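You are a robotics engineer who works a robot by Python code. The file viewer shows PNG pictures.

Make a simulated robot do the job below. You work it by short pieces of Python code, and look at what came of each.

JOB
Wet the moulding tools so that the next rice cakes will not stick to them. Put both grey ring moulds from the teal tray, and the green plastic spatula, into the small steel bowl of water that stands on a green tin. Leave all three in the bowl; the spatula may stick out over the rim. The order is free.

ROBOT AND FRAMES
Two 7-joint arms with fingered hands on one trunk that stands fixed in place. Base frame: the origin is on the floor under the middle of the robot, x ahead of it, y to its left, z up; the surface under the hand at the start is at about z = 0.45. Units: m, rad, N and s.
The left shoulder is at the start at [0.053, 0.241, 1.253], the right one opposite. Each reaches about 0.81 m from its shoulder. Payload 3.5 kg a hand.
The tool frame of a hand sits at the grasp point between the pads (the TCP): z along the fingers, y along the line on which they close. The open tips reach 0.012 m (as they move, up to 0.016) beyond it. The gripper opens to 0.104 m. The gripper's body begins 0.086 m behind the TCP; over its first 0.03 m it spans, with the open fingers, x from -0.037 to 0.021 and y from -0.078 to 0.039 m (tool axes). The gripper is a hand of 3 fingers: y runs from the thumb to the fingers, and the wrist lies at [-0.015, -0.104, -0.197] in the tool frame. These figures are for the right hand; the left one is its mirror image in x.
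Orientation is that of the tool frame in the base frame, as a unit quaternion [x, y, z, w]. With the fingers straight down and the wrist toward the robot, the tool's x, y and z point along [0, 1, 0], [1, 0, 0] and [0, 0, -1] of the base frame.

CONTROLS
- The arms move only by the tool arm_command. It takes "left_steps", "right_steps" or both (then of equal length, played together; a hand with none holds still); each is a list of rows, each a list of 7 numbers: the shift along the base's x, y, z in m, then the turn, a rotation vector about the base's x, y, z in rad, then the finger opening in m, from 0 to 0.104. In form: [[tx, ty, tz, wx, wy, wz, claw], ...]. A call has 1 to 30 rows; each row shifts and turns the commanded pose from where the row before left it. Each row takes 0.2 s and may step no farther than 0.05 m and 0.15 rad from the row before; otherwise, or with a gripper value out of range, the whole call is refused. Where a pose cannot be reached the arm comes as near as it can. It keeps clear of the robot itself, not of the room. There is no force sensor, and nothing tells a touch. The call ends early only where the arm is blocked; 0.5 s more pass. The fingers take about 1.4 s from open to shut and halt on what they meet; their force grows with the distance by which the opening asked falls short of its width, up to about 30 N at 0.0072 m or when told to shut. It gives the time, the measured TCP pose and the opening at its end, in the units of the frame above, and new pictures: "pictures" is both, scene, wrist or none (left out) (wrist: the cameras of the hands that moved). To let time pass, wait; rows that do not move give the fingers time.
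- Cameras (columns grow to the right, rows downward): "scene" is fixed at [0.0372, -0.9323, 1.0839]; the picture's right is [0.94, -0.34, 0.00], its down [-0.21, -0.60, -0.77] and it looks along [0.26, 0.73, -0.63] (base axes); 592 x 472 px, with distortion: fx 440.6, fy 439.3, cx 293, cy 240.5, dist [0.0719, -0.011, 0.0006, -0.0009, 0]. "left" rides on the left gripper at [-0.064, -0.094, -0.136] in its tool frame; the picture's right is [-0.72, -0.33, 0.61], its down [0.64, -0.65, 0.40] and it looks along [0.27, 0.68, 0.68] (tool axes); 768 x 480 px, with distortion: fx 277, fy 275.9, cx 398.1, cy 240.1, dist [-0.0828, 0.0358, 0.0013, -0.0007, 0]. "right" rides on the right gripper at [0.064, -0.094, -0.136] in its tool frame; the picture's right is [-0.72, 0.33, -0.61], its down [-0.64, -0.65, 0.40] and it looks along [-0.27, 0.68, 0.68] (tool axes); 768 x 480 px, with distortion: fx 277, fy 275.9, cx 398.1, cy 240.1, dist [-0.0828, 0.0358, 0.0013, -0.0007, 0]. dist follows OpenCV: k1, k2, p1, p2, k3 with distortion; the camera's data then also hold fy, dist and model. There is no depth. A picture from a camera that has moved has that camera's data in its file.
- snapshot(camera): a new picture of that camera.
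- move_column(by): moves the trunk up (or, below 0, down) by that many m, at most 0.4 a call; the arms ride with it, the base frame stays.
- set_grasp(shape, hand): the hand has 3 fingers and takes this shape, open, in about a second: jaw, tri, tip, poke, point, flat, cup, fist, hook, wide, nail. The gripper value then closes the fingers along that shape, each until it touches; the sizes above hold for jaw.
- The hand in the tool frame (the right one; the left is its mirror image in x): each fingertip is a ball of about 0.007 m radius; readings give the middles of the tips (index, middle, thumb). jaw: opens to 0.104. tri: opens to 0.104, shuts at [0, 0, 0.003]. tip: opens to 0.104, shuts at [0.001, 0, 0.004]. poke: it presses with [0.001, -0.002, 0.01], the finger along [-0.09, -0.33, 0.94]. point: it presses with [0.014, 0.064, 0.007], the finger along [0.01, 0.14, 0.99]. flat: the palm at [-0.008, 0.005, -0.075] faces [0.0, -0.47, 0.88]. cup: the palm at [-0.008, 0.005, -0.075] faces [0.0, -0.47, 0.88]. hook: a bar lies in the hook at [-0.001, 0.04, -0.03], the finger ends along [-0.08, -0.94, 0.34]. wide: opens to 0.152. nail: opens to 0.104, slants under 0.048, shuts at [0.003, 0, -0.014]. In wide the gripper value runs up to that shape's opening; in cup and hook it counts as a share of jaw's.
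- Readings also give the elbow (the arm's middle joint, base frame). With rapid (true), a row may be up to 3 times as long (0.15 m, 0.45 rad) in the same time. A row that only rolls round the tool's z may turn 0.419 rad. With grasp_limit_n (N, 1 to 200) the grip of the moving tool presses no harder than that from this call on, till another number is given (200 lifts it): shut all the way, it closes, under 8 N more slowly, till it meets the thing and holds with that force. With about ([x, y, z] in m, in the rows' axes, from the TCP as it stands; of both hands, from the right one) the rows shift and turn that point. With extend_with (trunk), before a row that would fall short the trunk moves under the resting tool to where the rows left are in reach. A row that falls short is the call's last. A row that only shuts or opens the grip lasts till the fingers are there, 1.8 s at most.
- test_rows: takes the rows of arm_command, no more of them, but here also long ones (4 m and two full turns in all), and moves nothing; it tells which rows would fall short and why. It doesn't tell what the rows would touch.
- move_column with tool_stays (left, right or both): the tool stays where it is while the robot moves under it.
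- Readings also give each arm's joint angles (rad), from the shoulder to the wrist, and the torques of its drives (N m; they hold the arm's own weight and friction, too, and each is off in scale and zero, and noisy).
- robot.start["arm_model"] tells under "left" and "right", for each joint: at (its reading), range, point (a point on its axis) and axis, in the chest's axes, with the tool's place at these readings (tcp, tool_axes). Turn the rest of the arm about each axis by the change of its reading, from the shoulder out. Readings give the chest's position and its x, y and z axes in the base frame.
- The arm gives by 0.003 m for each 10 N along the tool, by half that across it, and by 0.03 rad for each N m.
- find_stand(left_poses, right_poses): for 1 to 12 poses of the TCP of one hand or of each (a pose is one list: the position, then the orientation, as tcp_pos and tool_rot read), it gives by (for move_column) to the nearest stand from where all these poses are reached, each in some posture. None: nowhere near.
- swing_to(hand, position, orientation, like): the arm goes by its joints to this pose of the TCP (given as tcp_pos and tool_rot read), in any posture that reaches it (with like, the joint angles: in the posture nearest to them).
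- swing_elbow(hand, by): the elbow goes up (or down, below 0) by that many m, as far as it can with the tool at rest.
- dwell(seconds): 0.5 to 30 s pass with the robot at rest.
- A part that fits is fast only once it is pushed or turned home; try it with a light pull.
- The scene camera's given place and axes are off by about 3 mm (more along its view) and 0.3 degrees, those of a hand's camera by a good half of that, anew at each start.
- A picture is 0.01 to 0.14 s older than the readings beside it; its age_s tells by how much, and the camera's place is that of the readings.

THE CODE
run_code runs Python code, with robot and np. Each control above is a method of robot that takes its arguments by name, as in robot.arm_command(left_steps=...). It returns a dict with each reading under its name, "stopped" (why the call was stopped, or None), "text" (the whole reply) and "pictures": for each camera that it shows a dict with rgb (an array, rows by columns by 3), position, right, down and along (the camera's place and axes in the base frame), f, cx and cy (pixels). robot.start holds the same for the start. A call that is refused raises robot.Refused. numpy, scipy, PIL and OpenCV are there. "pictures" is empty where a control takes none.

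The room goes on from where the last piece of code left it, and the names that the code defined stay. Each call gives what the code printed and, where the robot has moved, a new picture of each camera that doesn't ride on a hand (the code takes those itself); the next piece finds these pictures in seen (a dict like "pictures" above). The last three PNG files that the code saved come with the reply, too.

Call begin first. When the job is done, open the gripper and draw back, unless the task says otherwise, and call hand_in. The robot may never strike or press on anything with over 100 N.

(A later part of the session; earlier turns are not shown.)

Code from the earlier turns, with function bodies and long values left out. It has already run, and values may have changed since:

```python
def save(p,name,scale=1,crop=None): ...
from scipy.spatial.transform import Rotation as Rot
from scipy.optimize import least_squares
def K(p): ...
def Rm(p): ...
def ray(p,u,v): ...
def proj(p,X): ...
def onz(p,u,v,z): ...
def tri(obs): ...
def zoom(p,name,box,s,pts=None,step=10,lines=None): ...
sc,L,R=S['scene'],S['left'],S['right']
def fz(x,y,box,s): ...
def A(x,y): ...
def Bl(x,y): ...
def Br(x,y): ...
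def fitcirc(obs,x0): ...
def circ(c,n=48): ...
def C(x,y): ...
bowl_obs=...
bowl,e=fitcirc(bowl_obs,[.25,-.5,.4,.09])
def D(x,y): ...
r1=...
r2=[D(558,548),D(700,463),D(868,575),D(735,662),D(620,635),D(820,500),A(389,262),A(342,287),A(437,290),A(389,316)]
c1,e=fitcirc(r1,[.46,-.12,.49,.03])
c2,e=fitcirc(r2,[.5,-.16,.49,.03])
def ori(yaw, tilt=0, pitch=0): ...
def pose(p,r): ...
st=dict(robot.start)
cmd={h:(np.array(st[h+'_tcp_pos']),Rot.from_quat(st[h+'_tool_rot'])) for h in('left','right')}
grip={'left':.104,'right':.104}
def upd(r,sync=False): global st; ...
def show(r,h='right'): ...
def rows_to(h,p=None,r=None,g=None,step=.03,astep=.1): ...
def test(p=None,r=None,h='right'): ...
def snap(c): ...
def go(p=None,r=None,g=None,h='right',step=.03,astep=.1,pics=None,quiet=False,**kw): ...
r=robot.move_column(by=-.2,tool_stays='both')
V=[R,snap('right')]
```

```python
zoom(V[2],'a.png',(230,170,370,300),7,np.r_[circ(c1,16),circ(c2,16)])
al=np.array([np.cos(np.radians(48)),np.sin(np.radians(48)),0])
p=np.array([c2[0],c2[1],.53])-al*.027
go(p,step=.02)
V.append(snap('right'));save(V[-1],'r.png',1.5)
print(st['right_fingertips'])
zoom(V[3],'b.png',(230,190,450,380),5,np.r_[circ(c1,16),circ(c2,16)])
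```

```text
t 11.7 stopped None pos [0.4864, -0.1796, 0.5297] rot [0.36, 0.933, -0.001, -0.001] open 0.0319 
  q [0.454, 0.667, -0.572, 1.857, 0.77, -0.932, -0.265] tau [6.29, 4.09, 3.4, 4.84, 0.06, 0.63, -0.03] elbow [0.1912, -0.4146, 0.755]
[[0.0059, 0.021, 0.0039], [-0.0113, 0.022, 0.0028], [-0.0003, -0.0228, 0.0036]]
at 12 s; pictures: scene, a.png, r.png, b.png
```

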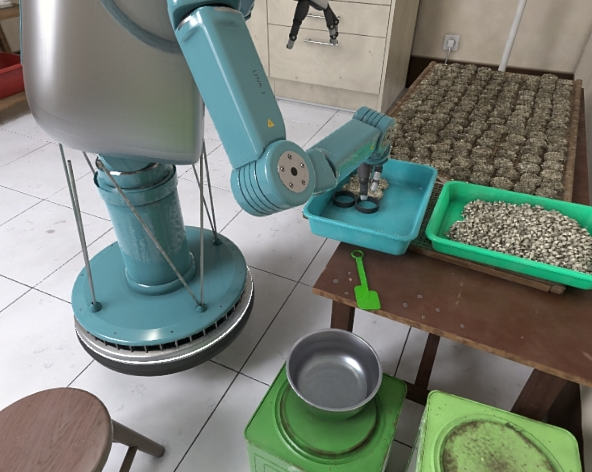

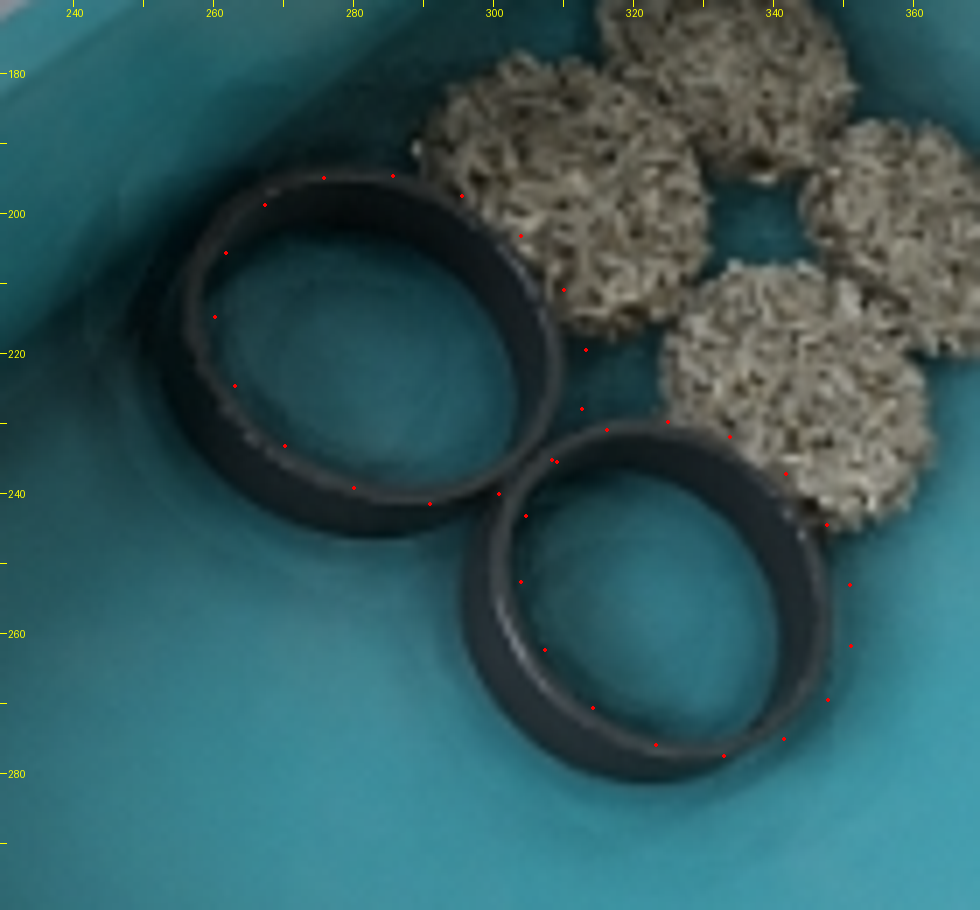

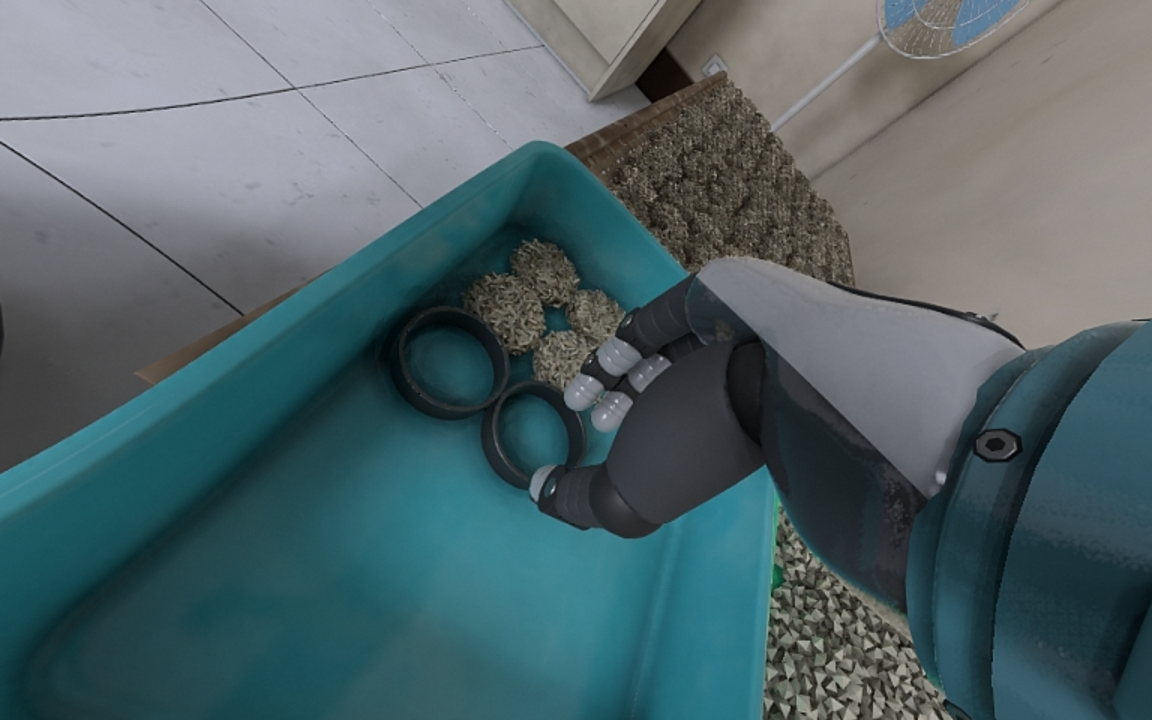

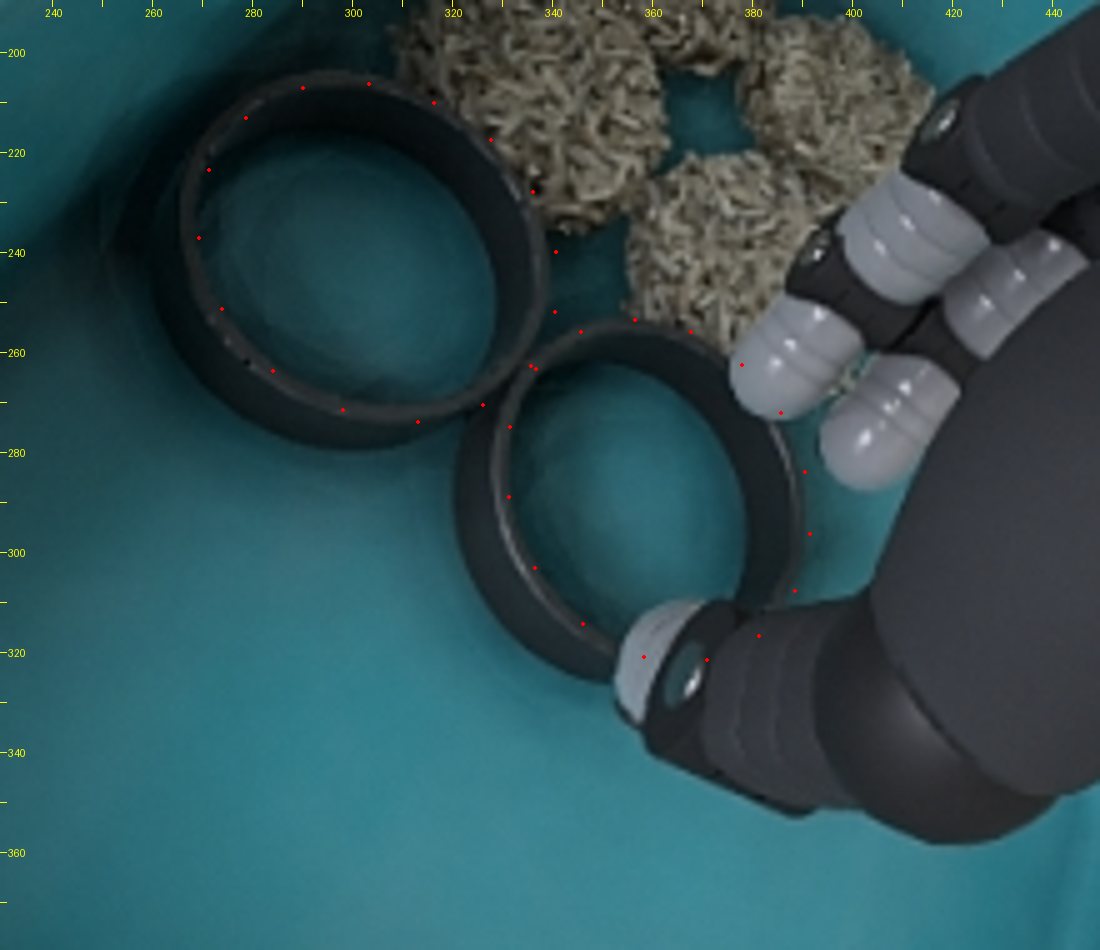

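```python
def E(x,y): return (V[2],)+fz(x,y,(230,170),7)
def F(x,y): return (V[3],)+fz(x,y,(230,190),5)
o1=[E(340,168),E(181,300),E(565,360),E(420,505),E(240,195),E(490,230),E(240,442),E(530,455),
    F(330,69),F(179,220),F(549,280),F(400,423),F(240,103),F(480,135),F(245,368),F(510,378)]
o2=[E(640,420),E(489,560),E(831,610),E(700,762),E(545,455),E(770,475),E(545,695),E(790,725),
    F(630,319),F(490,480),F(804,520),F(540,357),F(530,595),F(600,650),F(785,430)]
for o,oo,c in((o1,r1,c1),(o2,r2,c2)):
    print(fitcirc(o,c),fitcirc(o+oo[:6],c),fitcirc(o+oo,c),fitcirc(o+oo[6 if c is c2 else 7:],c))
def tips(r=None):
    r=r or st
    return np.array(r['right_tcp_pos'])+Rot.from_quat(r['right_tool_rot']).apply(r['right_fingertips'])
print(proj(V[3],tips()),F(780,372)[1:],F(868,440)[1:])
# bottoms (outer lower edge)
b2=[E(461,600),E(640,785),E(510,725),F(453,490),F(500,620),F(570,672)]
b1=[E(370,540),E(240,500),F(350,452),F(230,405)]
```

```text
(array([ 0.4559, -0.123 ,  0.4891,  0.0282]), np.float64(0.0016)) (array([ 0.4597, -0.1197,  0.4829,  0.029 ]), np.float64(0.0028)) (array([ 0.4602, -0.1195,  0.4822,  0.029 ]), np.float64(0.0026)) (array([ 0.4591, -0.1199,  0.4827,  0.029 ]), np.float64(0.0028))
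(array([ 0.4958, -0.1638,  0.4901,  0.0282]), np.float64(0.0012)) (array([ 0.5018, -0.1606,  0.4815,  0.0292]), np.float64(0.0024)) (array([ 0.5014, -0.1612,  0.4827,  0.029 ]), np.float64(0.0027)) (array([ 0.5004, -0.1617,  0.4835,  0.029 ]), np.float64(0.0034))
[[387.37066345 268.13056301]
 [406.56156749 281.4533674 ]
 [369.25603062 327.57837668]] (385.5, 263.9) (403.1, 277.5)
at 12 s; pictures: none, as the robot has not moved
```

```python
zoom(V[2],'a.png',(340,225,440,350),9,tips(dict(right_tcp_pos=[0.4694,-0.2391,0.6087],right_tool_rot=[0.36,0.933,-0.002,-0.001],right_fingertips=st['right_fingertips'])))
zoom(V[1],'b.png',(10,80,210,180),6,np.r_[circ(c1,16),circ(c2,16)])
print(V[3]['position'],st['right_tcp_pos'])
```

```text
[ 0.3757 -0.2062  0.6678] [0.4864, -0.1796, 0.5297]
at 12 s; pictures: a.png, b.png
```

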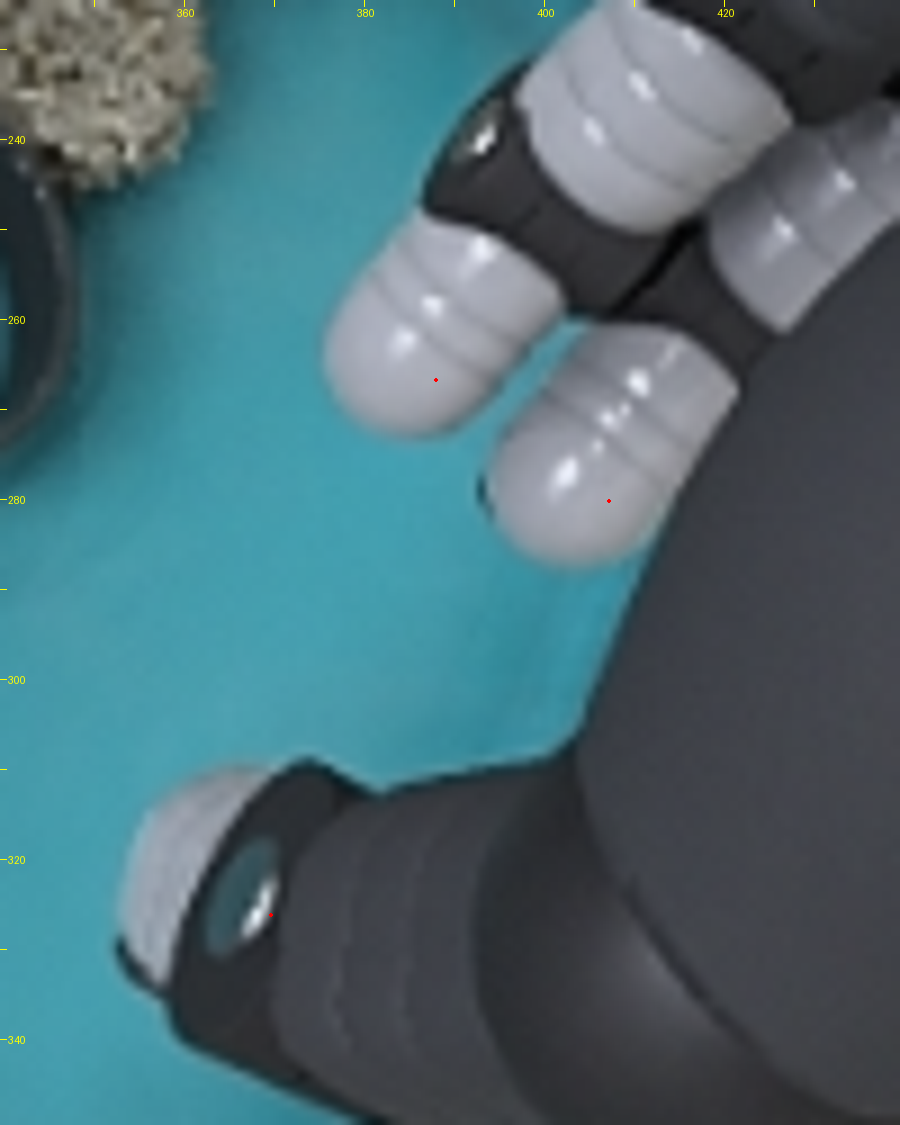

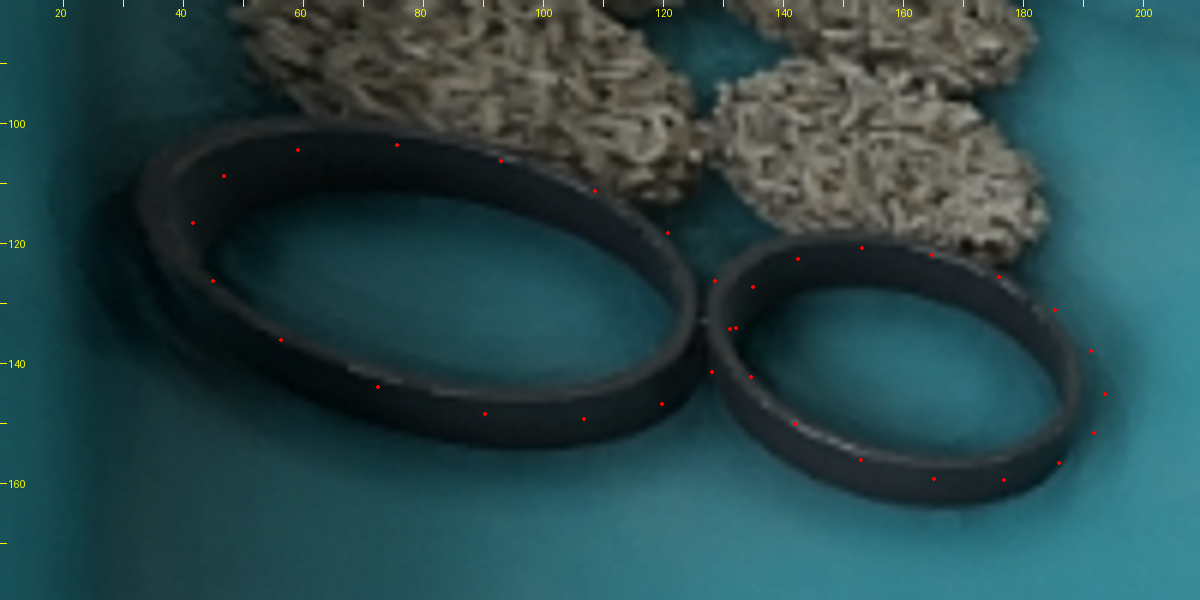

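```python
def G(x,y): return (V[1],)+fz(x,y,(10,80),6)
o1b=[G(135,195),G(310,116),G(699,300),G(530,403),G(300,358),G(560,172),G(650,380)]
o2b=[G(706,310),G(850,232),G(1081,385),G(955,469),G(800,428),G(1000,278),G(1050,441)]
def adj(p,d):
    # d: translation(3) and rotation(3) in camera axes
    Rc=Rm(p); Rn=Rot.from_rotvec(d[3:]).as_matrix().T@Rc
    q=dict(p); q['position']=p['position']+Rc.T@d[:3]; q['right'],q['down'],q['along']=Rn; return q
def cres(p,u,v,c):
    X=onz(p,u,v,c[2]); dd=X[:2]-c[:2]; Y=np.r_[c[:2]+dd/np.linalg.norm(dd)*c[3],c[2]]
    t=np.r_[-dd[1],dd[0],0]; t/=np.linalg.norm(t)
    a,b=proj(p,[Y,Y+t*1e-4]); tt=(b-a)/np.linalg.norm(b-a); e=np.array([u,v])-a
    return tt[0]*e[1]-tt[1]*e[0]
camT=np.array([0.064,-0.094,-0.136])
tipsT=np.array(st['right_fingertips'])
T3=tips()
def f(x):
    dr,ds=x[:6],x[6:12]; z,rad=x[16],x[17]
    ca=np.r_[x[12:14],z,rad]; cb=np.r_[x[14:16],z,rad]
    out=[]
    for obs,c in((o1+r1+o1b,ca),(o2+r2+o2b,cb),(bowl_obs,x[18:22])):
        for p,u,v in obs:
            out.append(cres(adj(p,ds if p is sc else dr),u,v,c)/.6)
    uv=proj(adj(V[3],dr),T3[:2]); out+=list(((uv-np.array([[385.3,263.0],[403.3,277.3]]))/1.2).ravel())
    out+=list(dr[:3]/.002)+list(dr[3:]/.003)+list(ds[:3]/.003)+list(ds[3:]/.005)
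    return out
s=least_squares(f,np.r_[np.zeros(12),c1[:2],c2[:2],.483,.029,bowl],x_scale=.001)
x=s.x;print(x.round(4));print(np.round(s.fun,1))
print(np.sqrt(np.diag(np.linalg.inv(s.jac.T@s.jac))).round(4))
dR,dS=x[:6],x[6:12]
C1=np.r_[x[12:14],x[16:18]];C2=np.r_[x[14:16],x[16:18]];BW=x[18:22]
for b,c in((b1,C1),(b2,C2)):
    s2=least_squares(lambda z:[cres(adj(p,dR),u,v,np.r_[c[:2],z[0],c[3]]) for p,u,v in b],[.468]);print(s2.x,s2.fun.round(1))
```

```text
[ 3.100e-03  3.100e-03  5.000e-03 -3.500e-03 -4.100e-03  5.900e-03
 -8.000e-04 -2.000e-04  1.900e-03  1.500e-03  1.000e-03  3.400e-03
  4.603e-01 -1.256e-01  5.002e-01 -1.662e-01  4.877e-01  2.810e-02
  2.672e-01 -5.069e-01  4.018e-01  8.590e-02]
[-1.2  1.1 -1.   1.4 -0.3 -2.6  3.1 -0.3  2.  -3.   0.4 -1.4 -1.4  0.4
 -1.1 -0.2 -5.  -0.3  4.6  1.1 -1.1  0.9 -3.8 -0.   1.  -0.4  0.6  5.7
  3.  -1.8 -0.5  1.6 -0.1 -0.9 -0.7  2.  -1.9  1.3 -0.9 -1.   2.   0.1
  1.2  0.1 -1.1 -0.7 -0.1 -2.3  0.4 -3.3 -0.7  3.6  0.5 -0.4  1.6  0.3
 -0.4  0.4  0.4  2.1  1.2 -1.6 -0.3 -0.2 -0.7 -1.2  0.4  0.4  0.   1.4
  0.9  1.   0.4 -0.7  0.  -0.6 -0.9 -0.3 -0.4 -0.7  0.3 -1.4  0.4  0.2
 -0.2  1.6  1.5  2.5 -1.2 -1.4  2.  -0.3 -0.1  0.6  0.3  0.2  0.7]
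[0.0006 0.0006 0.0011 0.0019 0.0015 0.0014 0.0024 0.0026 0.0029 0.0025
 0.0025 0.0034 0.0009 0.0007 0.001  0.0006 0.0016 0.0001 0.001  0.0007
 0.0023 0.0004]
[0.47478942] [ 0.9  1.8 -0.7 -1.5]
[0.47491464] [ 0.9  0.6  1.6  0.2 -0.9 -1.5]
at 12 s; pictures: none, as the robot has not moved
```

```python
rr=ori(48)
p=np.array([C2[0],C2[1],.503])-rr.apply([-.002,.0262,0])
go(p,g=.026,step=.01)
V.append(snap('right'));s1=snap('scene')
Va=adj(V[-1],dR)
zoom(Va,'b.png',(240,200,460,390),5,np.r_[circ(C1,16),circ(C2,16),tips()])
zoom(adj(s1,dS),'s.png',(320,160,410,230),11,np.r_[circ(C1,16),circ(C2,16),tips()])
print(tips())
```

```text
t 12.8 stopped None pos [0.4794, -0.1844, 0.5027] rot [0.36, 0.933, -0.001, -0.001] open 0.0232 
  q [0.431, 0.654, -0.59, 1.78, 0.777, -0.852, -0.319] tau [5.56, 4.63, 3.49, 4.88, 0.1, 0.59, -0.01] elbow [0.1854, -0.4132, 0.7532]
[[ 0.48657669 -0.16635418  0.49856075]
 [ 0.50021813 -0.17751006  0.49793826]
 [ 0.4653933  -0.19924752  0.49975322]]
at 13 s; pictures: scene, b.png, s.png
```

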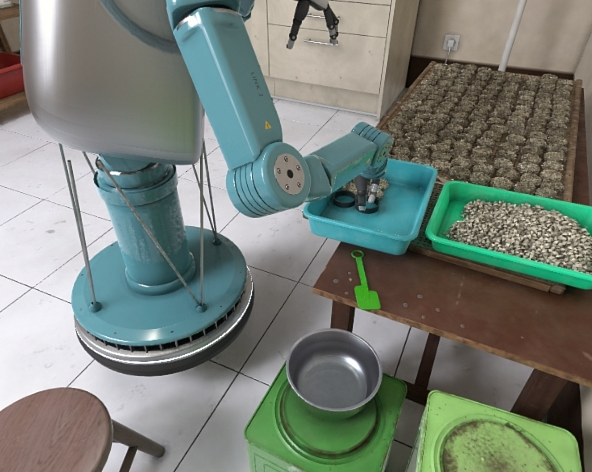

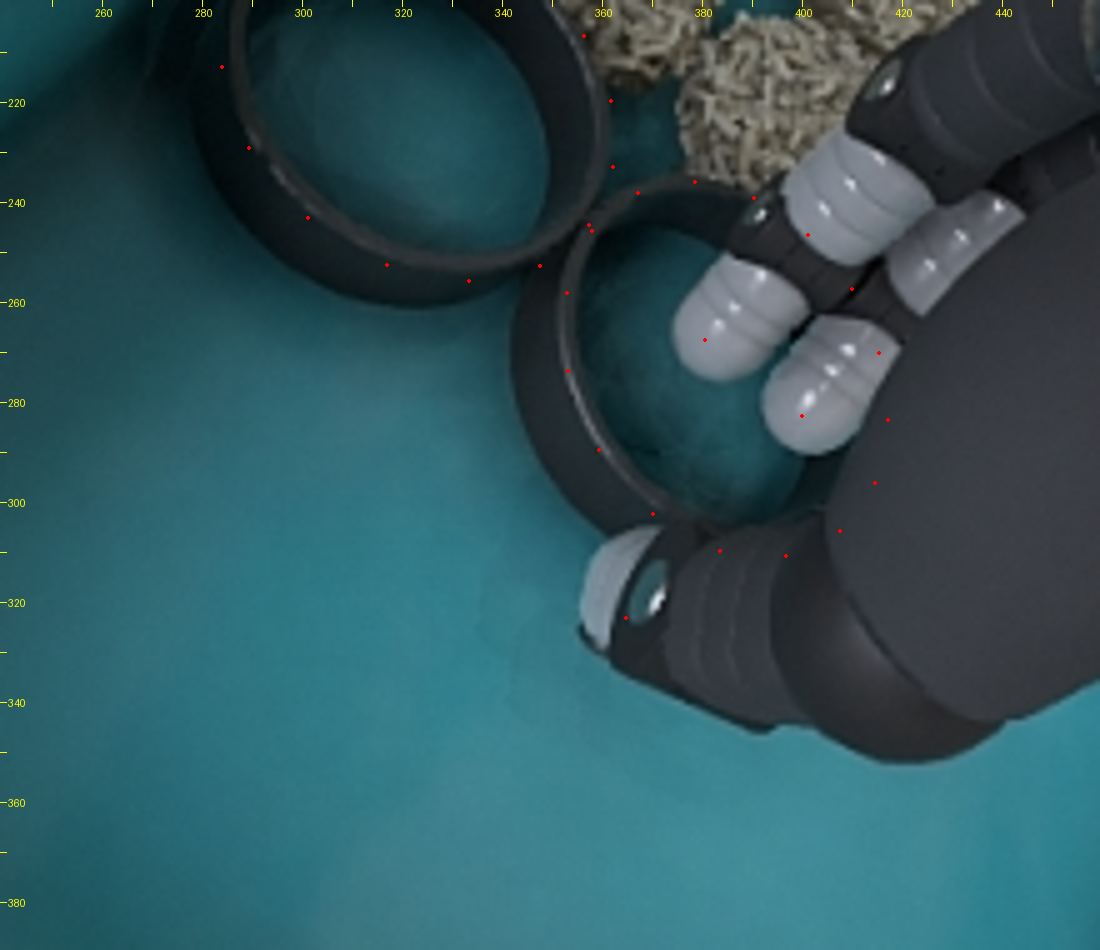

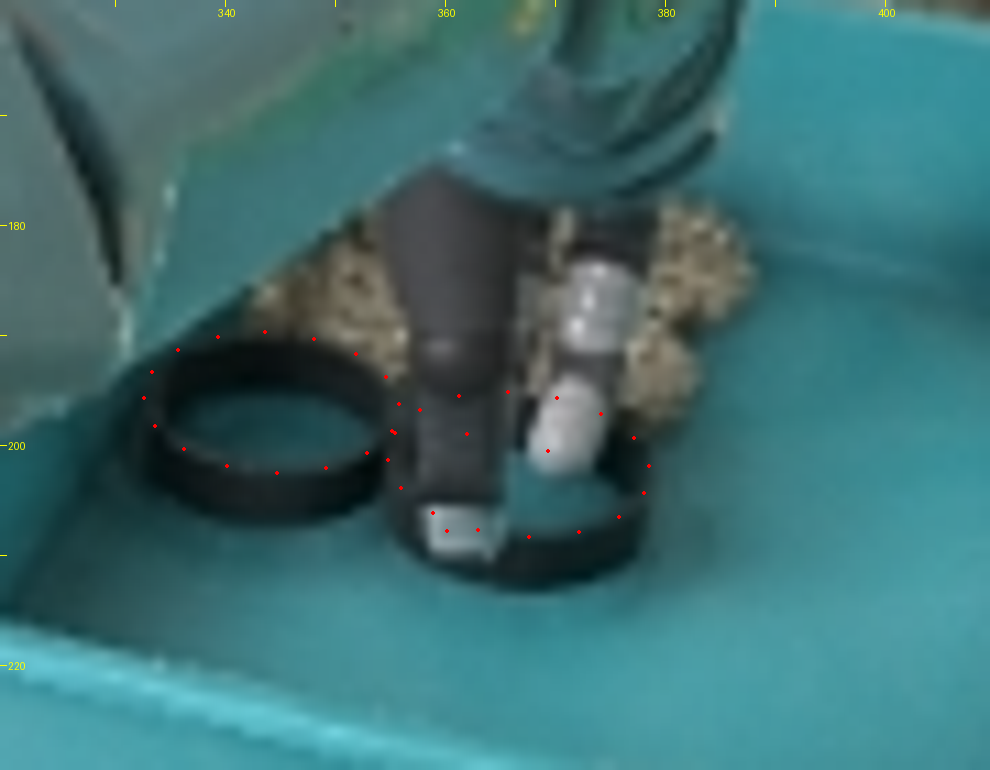

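```python
def H(x,y): return (V[4],)+fz(x,y,(240,200),5)
def I(x,y): return (sc,)+fz(x,y,(320,160),11)
o1c=[H(229,40),H(608,115),H(465,271),H(262,170),H(340,238),H(580,215),H(590,35)]
o2c=[H(680,173),H(557,320),H(600,208),H(585,430),H(640,500)]
o1s=[I(265,335),I(143,405),I(390,412),I(270,475)]
o2s=[I(650,468),I(530,540),I(388,460),I(620,518)]
T4=tips()
views=[V[0],V[1],V[2],V[3],V[4]]
def vi(p):
    for i,q in enumerate(views):
        if q is p: return i
def f(x):
    dr,ds=x[:6],x[6:12]; z,rad=x[16],x[17]
    ca=np.r_[x[12:14],z,rad]; cb=np.r_[x[14:16],z,rad]
    e=x[18:].reshape(-1,6)
    cams=[adj(q,dr+e[i]) for i,q in enumerate(views)]; cs=adj(sc,ds)
    out=[]
    for obs,c in((o1+r1[:7]+o1b+o1c+o1s,ca),(o2+r2[:6]+o2b+o2c+o2s,cb)):
        for p,u,v in obs:
            out.append(cres(cs if p is sc else cams[vi(p)],u,v,c)/.5)
    out+=list(((proj(adj(V[3],dr),T3[:2])-np.array([[385.3,263.0],[403.3,277.3]]))/1.2).ravel())
    out+=list(((proj(adj(V[4],dr),T4[:2])-np.array([H(722,330)[1:],H(813,403)[1:]]))/1.2).ravel())
    out+=list(((proj(cs,T4[1:])-np.array([I(562,442)[1:],I(462,523)[1:]]))/.6).ravel())
    out+=list(dr[:3]/.0017)+list(dr[3:]/.003)+list(ds[:3]/.003)+list(ds[3:]/.005)
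    for i in range(5):
        k=[2,2,1,.7,.5][i]
        out+=list(e[i,:3]/.0007/k)+list(e[i,3:]/.003/k)
    return out
s=least_squares(f,np.r_[np.zeros(12),c1[:2],c2[:2],.483,.029,np.zeros(30)],x_scale=.001)
np.set_printoptions(suppress=True,linewidth=160)
x=s.x;print(x[:18].round(4));print(x[18:].reshape(-1,6).round(4));print(np.round(s.fun,1))
print(np.sqrt(np.diag(np.linalg.inv(s.jac.T@s.jac)))[:18].round(4))
dR,dS=x[:6],x[6:12]
C1=np.r_[x[12:14],x[16:18]];C2=np.r_[x[14:16],x[16:18]]
e=x[18:].reshape(-1,6)
for b,c in((b1+[H(420,309),H(240,232)],C1),(b2+[H(510,370),H(560,487)],C2)):
    s2=least_squares(lambda z:[cres(adj(p,dR+e[vi(p)]),u,v,np.r_[c[:2],z[0],c[3]]) for p,u,v in b],[.468]);print(s2.x,s2.fun.round(1))
```

```text
[ 0.0011  0.0031 -0.0003 -0.0037 -0.0008 -0.0005 -0.0007  0.0002  0.0001  0.0003 -0.0014  0.001   0.4574 -0.1249  0.4978 -0.1657  0.4864  0.0284]
[[ 0.0002  0.0001 -0.0003 -0.     -0.0015  0.0018]
 [ 0.0003  0.0001  0.0004 -0.0031  0.0055  0.0012]
 [ 0.0002 -0.0006  0.0003  0.0026  0.0011  0.0023]
 [-0.0004 -0.0003 -0.      0.0007 -0.0018 -0.0001]
 [ 0.      0.0003 -0.0001 -0.0014 -0.0004 -0.0007]]
[ 0.2 -0.1  0.4 -0.1  0.1 -0.8  1.4 -0.4  2.1 -1.1 -0.2 -0.3 -1.  -0.5  1.1 -0.   0.2  0.5  0.3 -0.4 -0.3 -0.4 -1.2  0.1  0.9  0.2 -0.1  1.  -0.4  0.5 -3.2
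 -0.5 -0.9  2.1  1.1 -2.1  2.7 -0.6 -0.3 -1.4  0.3  0.7  0.5 -0.1  0.2 -1.1  1.3 -0.   0.4  0.4  0.6 -0.2 -1.7  1.3 -0.7  0.8  0.6 -0.1  0.1 -0.9  0.6  0.1
 -0.6  0.1 -0.4 -0.2 -1.  -0.8 -0.3  0.9  0.3 -0.3  0.6  0.5  0.   0.3 -0.3 -0.1  0.6 -0.3  1.6 -1.  -0.8  0.9 -0.4  1.2 -0.5  0.6 -0.6  0.4  0.6  1.8 -0.2
 -1.2 -0.3 -0.2 -0.2  0.1  0.   0.1 -0.3  0.2  0.2  0.1 -0.2 -0.  -0.3  0.3  0.2  0.1  0.3 -0.5  0.9  0.2  0.2 -0.9  0.5  0.9  0.4  0.8 -0.8 -0.5 -0.1  0.3
 -0.9 -0.1  0.   0.9 -0.2 -0.9 -0.2 -0.5]
[0.0006 0.0006 0.0013 0.0026 0.0024 0.0027 0.0026 0.0026 0.0029 0.0026 0.0025 0.0048 0.001  0.0009 0.0011 0.0008 0.0014 0.0002]
[0.47245885] [-0.4  0.3 -0.2 -0.8 -0.2  0.9]
[0.47340653] [-0.2 -0.2  0.4  0.3 -0.2 -0.4  0.5 -0.3]
at 13 s; pictures: none, as the robot has not moved
```

```python
p=np.array([C2[0],C2[1],.495])-rr.apply([-.002,.0264,0])
go(p,step=.005)
for z in (.489,.4865,.4845):
    p[2]=z; go(p.copy(),step=.003); print(st['right_fingertips'])
V.append(snap('right'));s1=snap('scene')
zoom(adj(V[-1],dR),'b.png',(260,160,480,370),5,np.r_[circ(C1,16),circ(C2,16),tips()])
zoom(adj(s1,dS),'s.png',(320,160,410,230),11,np.r_[circ(C1,16),circ(C2,16),tips()])
```

```text
t 13.6 stopped None pos [0.4783, -0.1824, 0.4953] rot [0.36, 0.933, -0.001, -0.001] open 0.0252 
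  q [0.422, 0.648, -0.595, 1.765, 0.768, -0.833, -0.326] tau [5.57, 3.73, 3.04, 4.94, 0.08, 0.6, -0.03] elbow [0.1854, -0.4073, 0.7463]
t 14.5 stopped None pos [0.4772, -0.1839, 0.4892] rot [0.361, 0.933, -0.001, -0.001] open 0.0252 
  q [0.421, 0.644, -0.6, 1.744, 0.773, -0.815, -0.34] tau [5.49, 4.47, 3.44, 4.79, 0.26, 0.63, -0.07] elbow [0.1867, -0.4061, 0.751]
[[0.006, 0.0201, 0.0036], [-0.0108, 0.0191, 0.0047], [-0.0003, -0.0207, 0.0028]]
t 15.0 stopped None pos [0.4776, -0.1838, 0.4866] rot [0.36, 0.933, -0.001, -0.001] open 0.0252 
  q [0.421, 0.641, -0.602, 1.731, 0.773, -0.806, -0.346] tau [6.27, 3.43, 3.07, 4.42, 0.19, 0.58, -0.07] elbow [0.1852, -0.4082, 0.749]
[[0.006, 0.0201, 0.0036], [-0.0108, 0.0191, 0.0047], [-0.0003, -0.0207, 0.0028]]
t 15.6 stopped None pos [0.4789, -0.1815, 0.4845] rot [0.36, 0.933, -0.001, -0.001] open 0.0252 
  q [0.422, 0.635, -0.606, 1.724, 0.773, -0.805, -0.349] tau [6.33, 3.67, 2.96, 4.4, 0.08, 0.47, 0.02] elbow [0.1836, -0.4039, 0.7481]
[[0.006, 0.0201, 0.0036], [-0.0108, 0.0191, 0.0047], [-0.0003, -0.0207, 0.0028]]
at 16 s; pictures: scene, b.png, s.png
```

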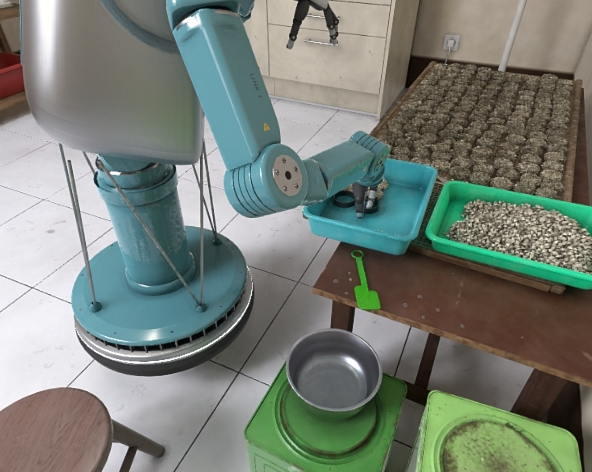

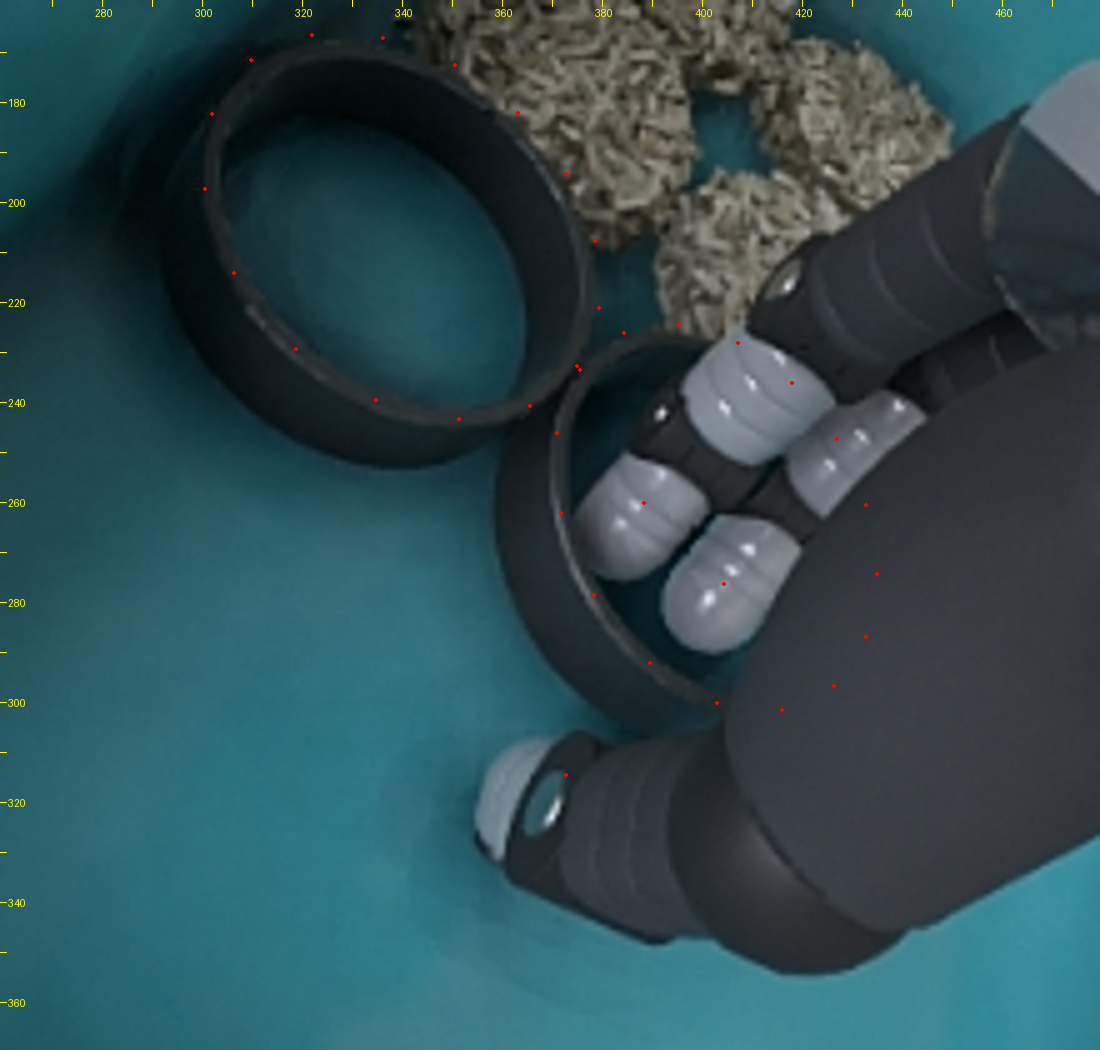

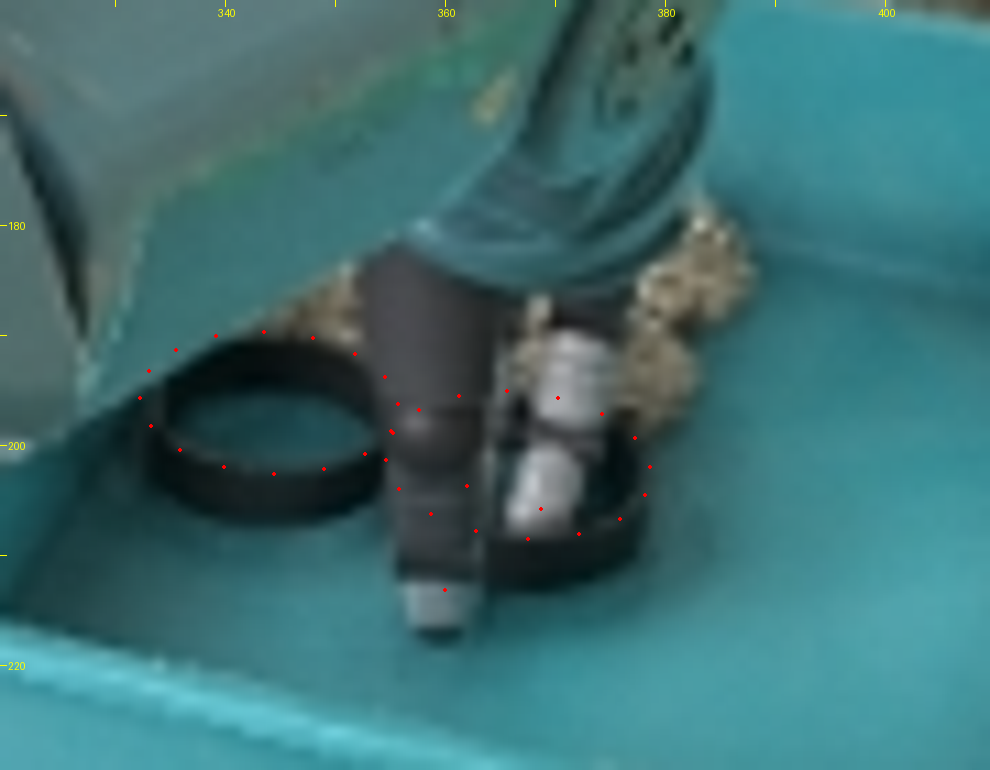

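```python
p[2]=.4838; go(p.copy(),quiet=True)
go(g=.012,quiet=True)
go(g=0,grasp_limit_n=12);print(st['right_fingertips'])
r=robot.dwell(seconds=.5);upd(r);show(r)
a=snap('right');zoom(a,'a.png',(260,160,480,370),4)
go(p+[-.002,-.002,.025],step=.006);print(st['right_fingertips'])
a=snap('right');s1=snap('scene')
zoom(a,'b.png',(260,160,480,370),4)
zoom(s1,'s.png',(320,160,410,230),11)
```

```text
t 17.8 stopped None pos [0.4778, -0.1824, 0.4825] rot [0.36, 0.933, -0.001, -0.001] open 0.0072 
  q [0.422, 0.635, -0.606, 1.721, 0.773, -0.801, -0.351] tau [5.91, 3.81, 3.27, 4.74, 0.19, 0.55, -0.04] elbow [0.184, -0.405, 0.7475]
[[0.006, 0.0076, 0.003], [-0.0114, 0.0094, 0.0029], [0.0012, -0.0072, 0.002]]
t 18.3 stopped None pos [0.4779, -0.1823, 0.4827] rot [0.36, 0.933, -0.001, 0.001] open 0.0056 
  q [0.422, 0.635, -0.606, 1.721, 0.773, -0.801, -0.351] tau [5.52, 4.31, 2.92, 4.44, 0.08, 0.46, -0.02] elbow [0.1873, -0.4069, 0.7495]
t 19.6 stopped None pos [0.4765, -0.1864, 0.5084] rot [0.356, 0.934, 0.0, 0.0] open 0.005 
  q [0.417, 0.677, -0.585, 1.815, 0.78, -0.857, -0.309] tau [5.37, 4.49, 3.43, 4.54, 0.16, 0.49, -0.02] elbow [0.1793, -0.422, 0.757]
[[0.0058, 0.0066, 0.0032], [-0.0104, 0.0086, 0.0041], [0.0012, -0.0072, 0.002]]
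at 20 s; pictures: scene, a.png, b.png, s.png
```

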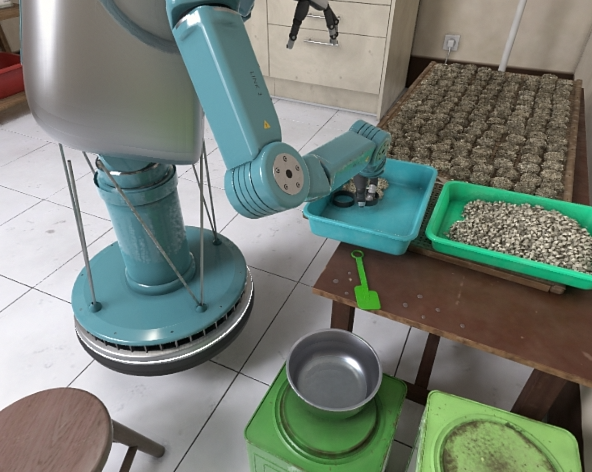

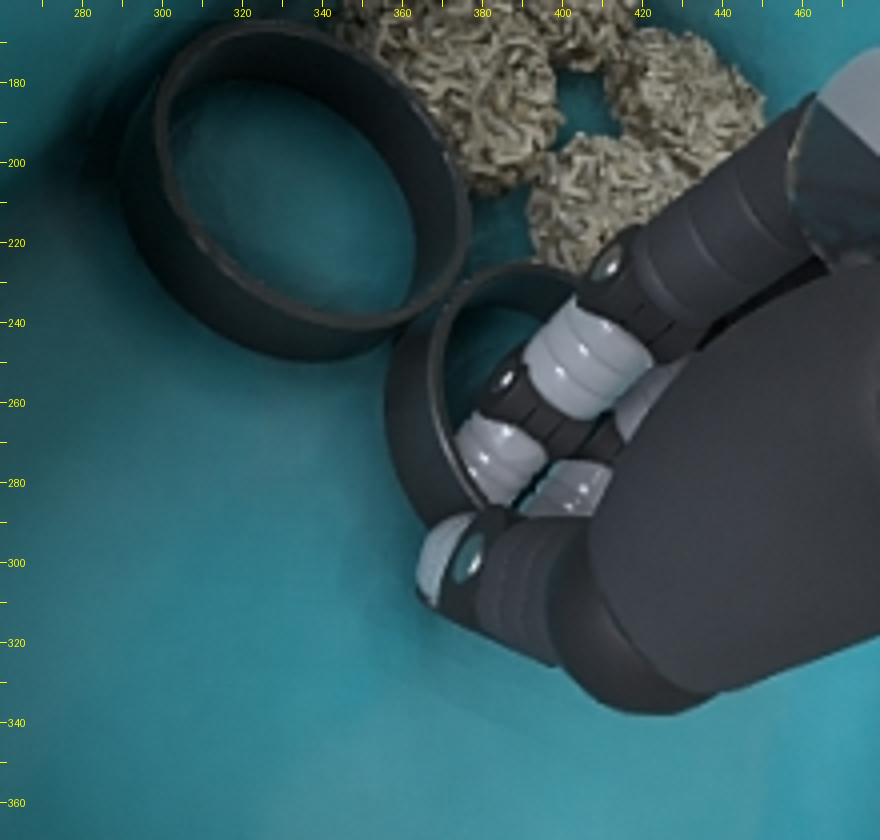

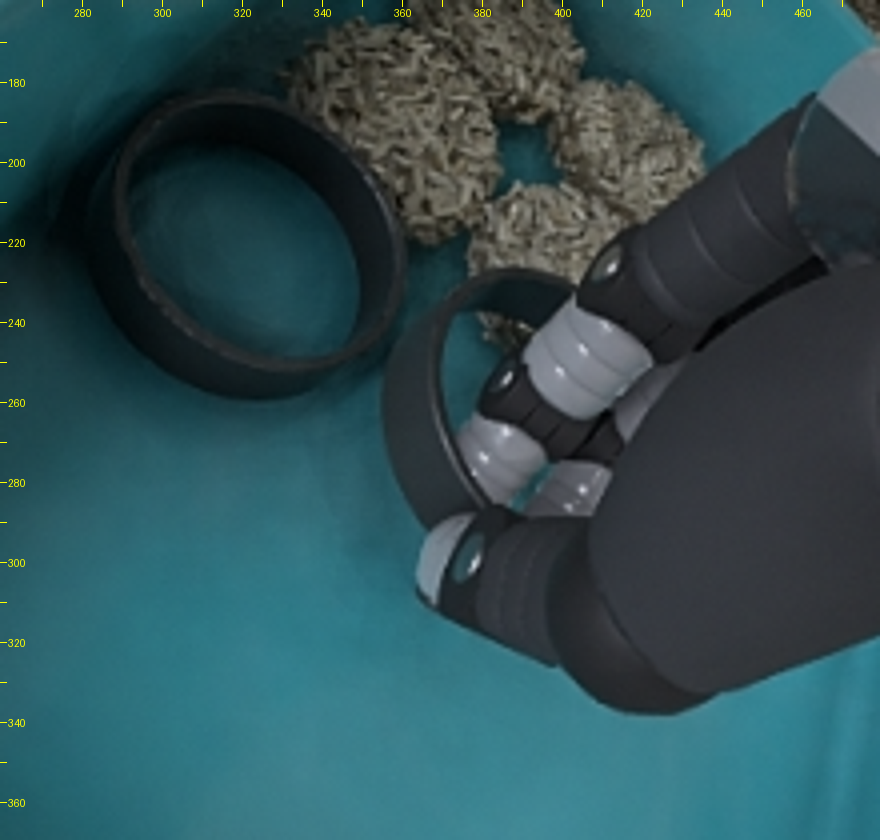

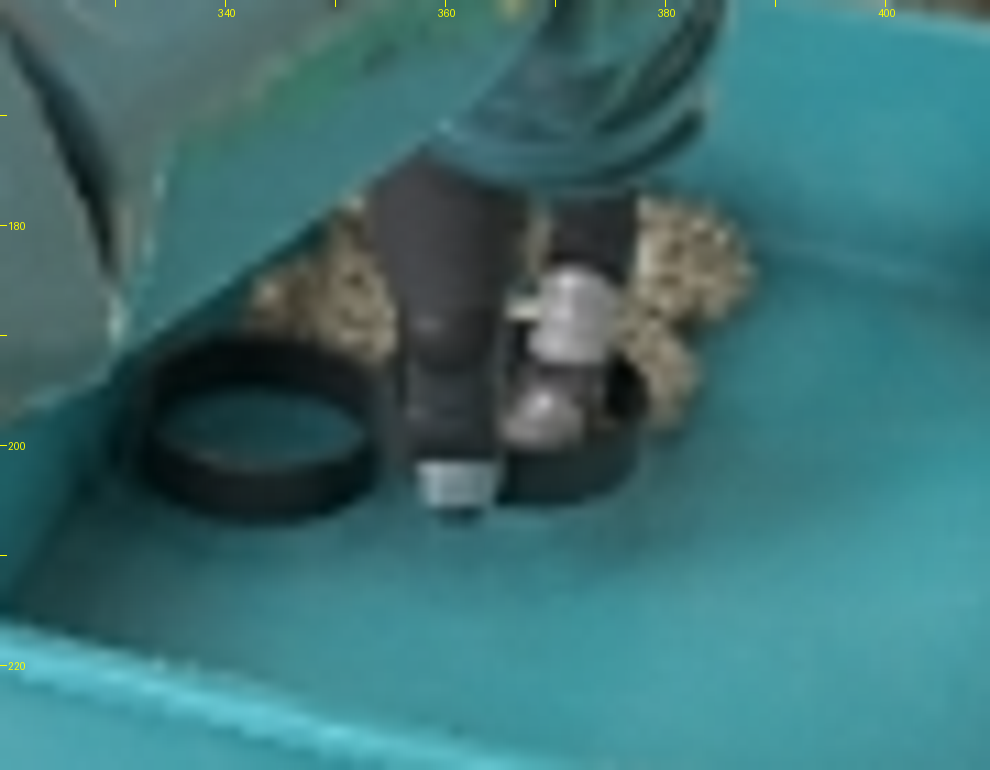

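```python
go([p[0]-.002,p[1]-.002,.59],step=.015)
go([.38,-.40,.58],ori(20),step=.025)
W=[snap('right')];save(W[0],'a.png',1.5)
go([.27,-.52,.50],ori(20),step=.025)
W.append(snap('right'));save(W[1],'b.png',1.5)
```

```text
t 21.2 stopped None pos [0.4762, -0.186, 0.5898] rot [0.356, 0.934, 0.0, 0.0] open 0.0059 
  q [0.463, 0.761, -0.518, 2.058, 0.812, -1.058, -0.161] tau [6.52, 5.23, 3.88, 4.54, 0.22, 0.54, 0.01] elbow [0.1945, -0.4348, 0.7731]
t 23.7 stopped None pos [0.3812, -0.4004, 0.5799] rot [0.573, 0.82, -0.002, 0.002] open 0.0059 
  q [-0.639, 1.079, 0.361, 2.11, 0.955, -0.527, -0.016] tau [1.17, 5.16, 4.17, 3.12, -0.04, 0.53, -0.01] elbow [0.0451, -0.5128, 0.901]
t 25.7 stopped None pos [0.2696, -0.5206, 0.4999] rot [0.573, 0.819, -0.001, 0.002] open 0.006 
  q [-0.682, 0.815, 0.457, 1.587, 1.922, -0.572, -1.349] tau [-2.99, 5.84, 3.96, 2.03, 0.24, 0.14, 0.0] elbow [-0.0125, -0.4702, 0.8737]
at 26 s; pictures: scene, a.png, b.png
```

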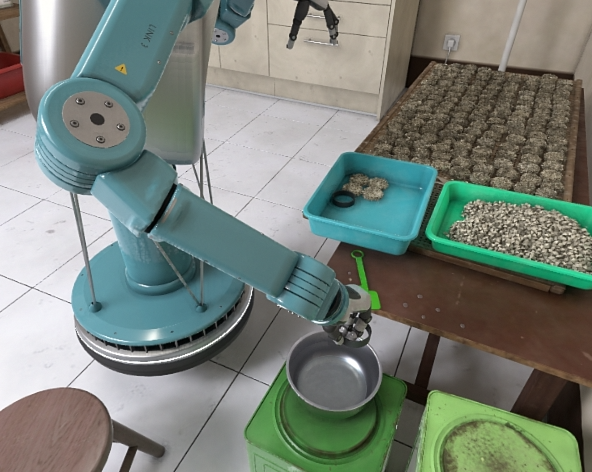

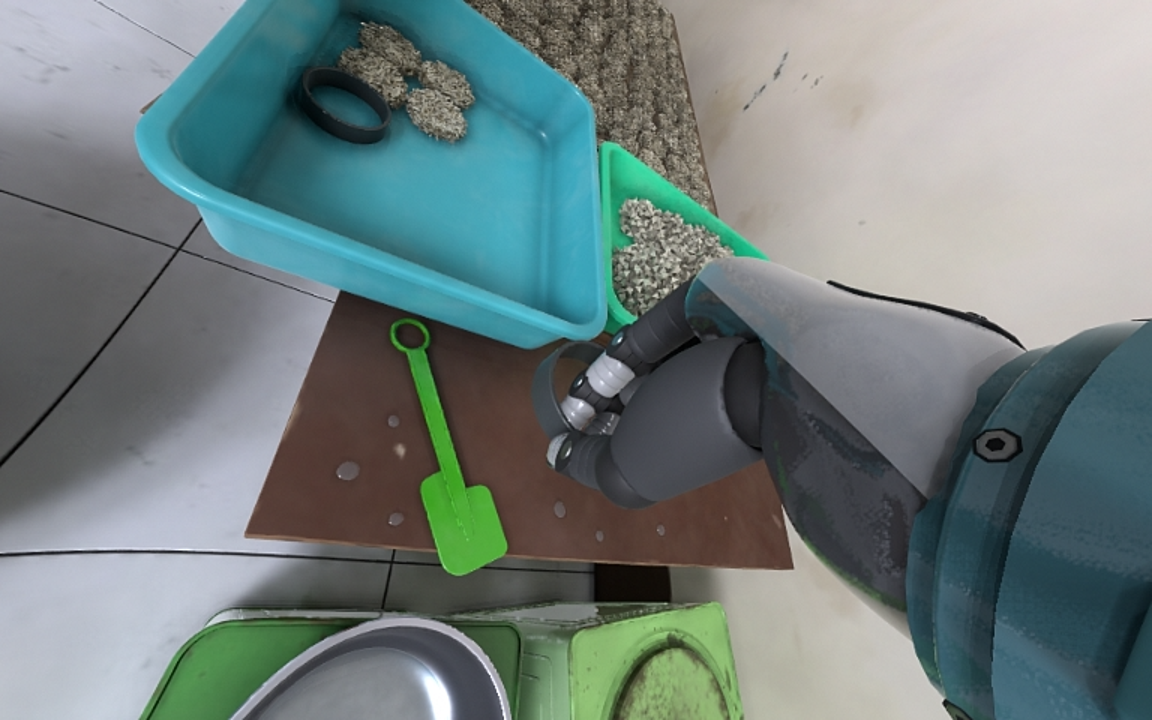

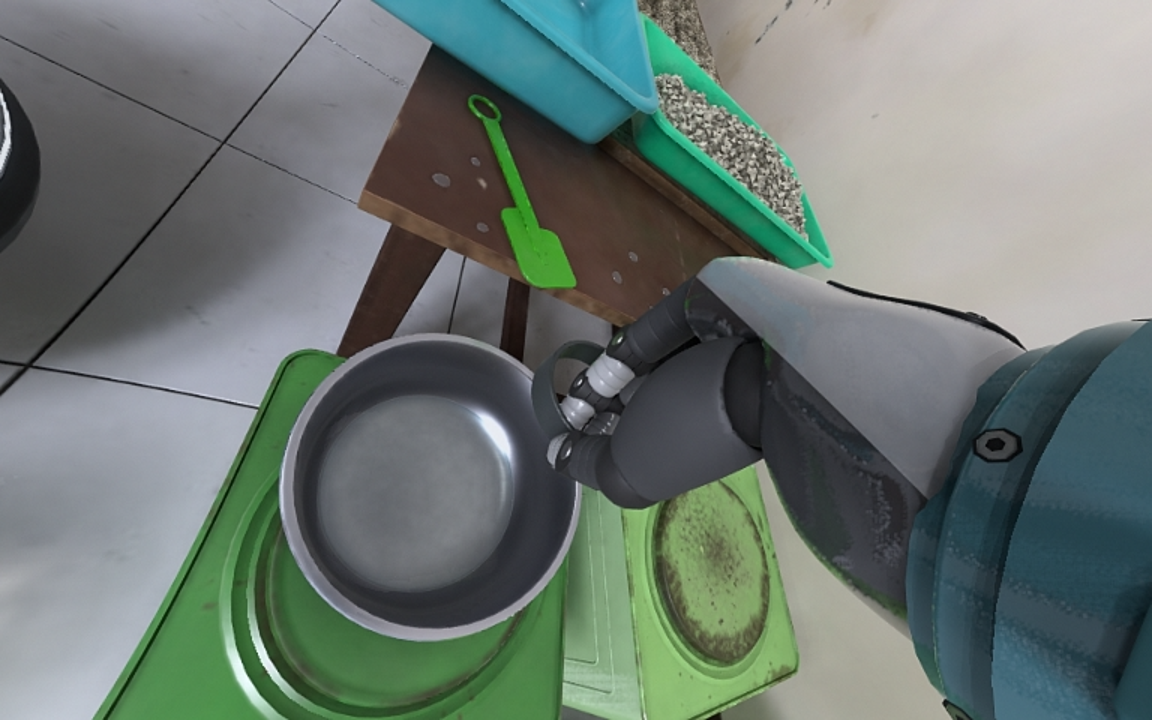

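```python
W0,W1=adj(W[0],dR),adj(W[1],dR); scA=adj(sc,dS); RA=adj(R,dR)
def fix(obs): return [((scA if p is sc else adj(p,dR)),u,v) for p,u,v in obs]
def J(x,y): return (W1,)+fz(x,y,(0,0),1.5)
def J0(x,y): return (W0,)+fz(x,y,(0,0),1.5)
ob=[J(440,333),J(279,495),J(425,641),J(582,495),J(330,374),J(320,597),J(530,603),J(505,353)]
BW,e_=fitcirc(fix(bowl_obs)+ob,bowl);print(BW,e_)
print(fitcirc(fix(bowl_obs[:8])+ob,bowl))
print('tin corner',tri([J(290,352),(scA,)+fz(310,215,(230,310),5)]) , tri([J0(515,628),(scA,)+fz(882,370,(230,310),5)]))
zoom(W1,'a.png',(130,200,420,480),4,np.r_[circ(BW),circ([BW[0],BW[1],.335,.055],24)])
zoom(scA,'s.png',(230,310,430,472),5,np.r_[circ(BW),circ([BW[0],BW[1],.335,.055],24)])
```

```text
[ 0.2641 -0.5085  0.402   0.0861] 0.0022
(array([ 0.2643, -0.5088,  0.4023,  0.0862]), np.float64(0.002))
tin corner (array([ 0.2454, -0.3657,  0.2768]), [0.0112, 0.0112]) (array([ 0.4035, -0.5439,  0.3248]), [0.0025, 0.0025])
at 26 s; pictures: a.png, s.png
```

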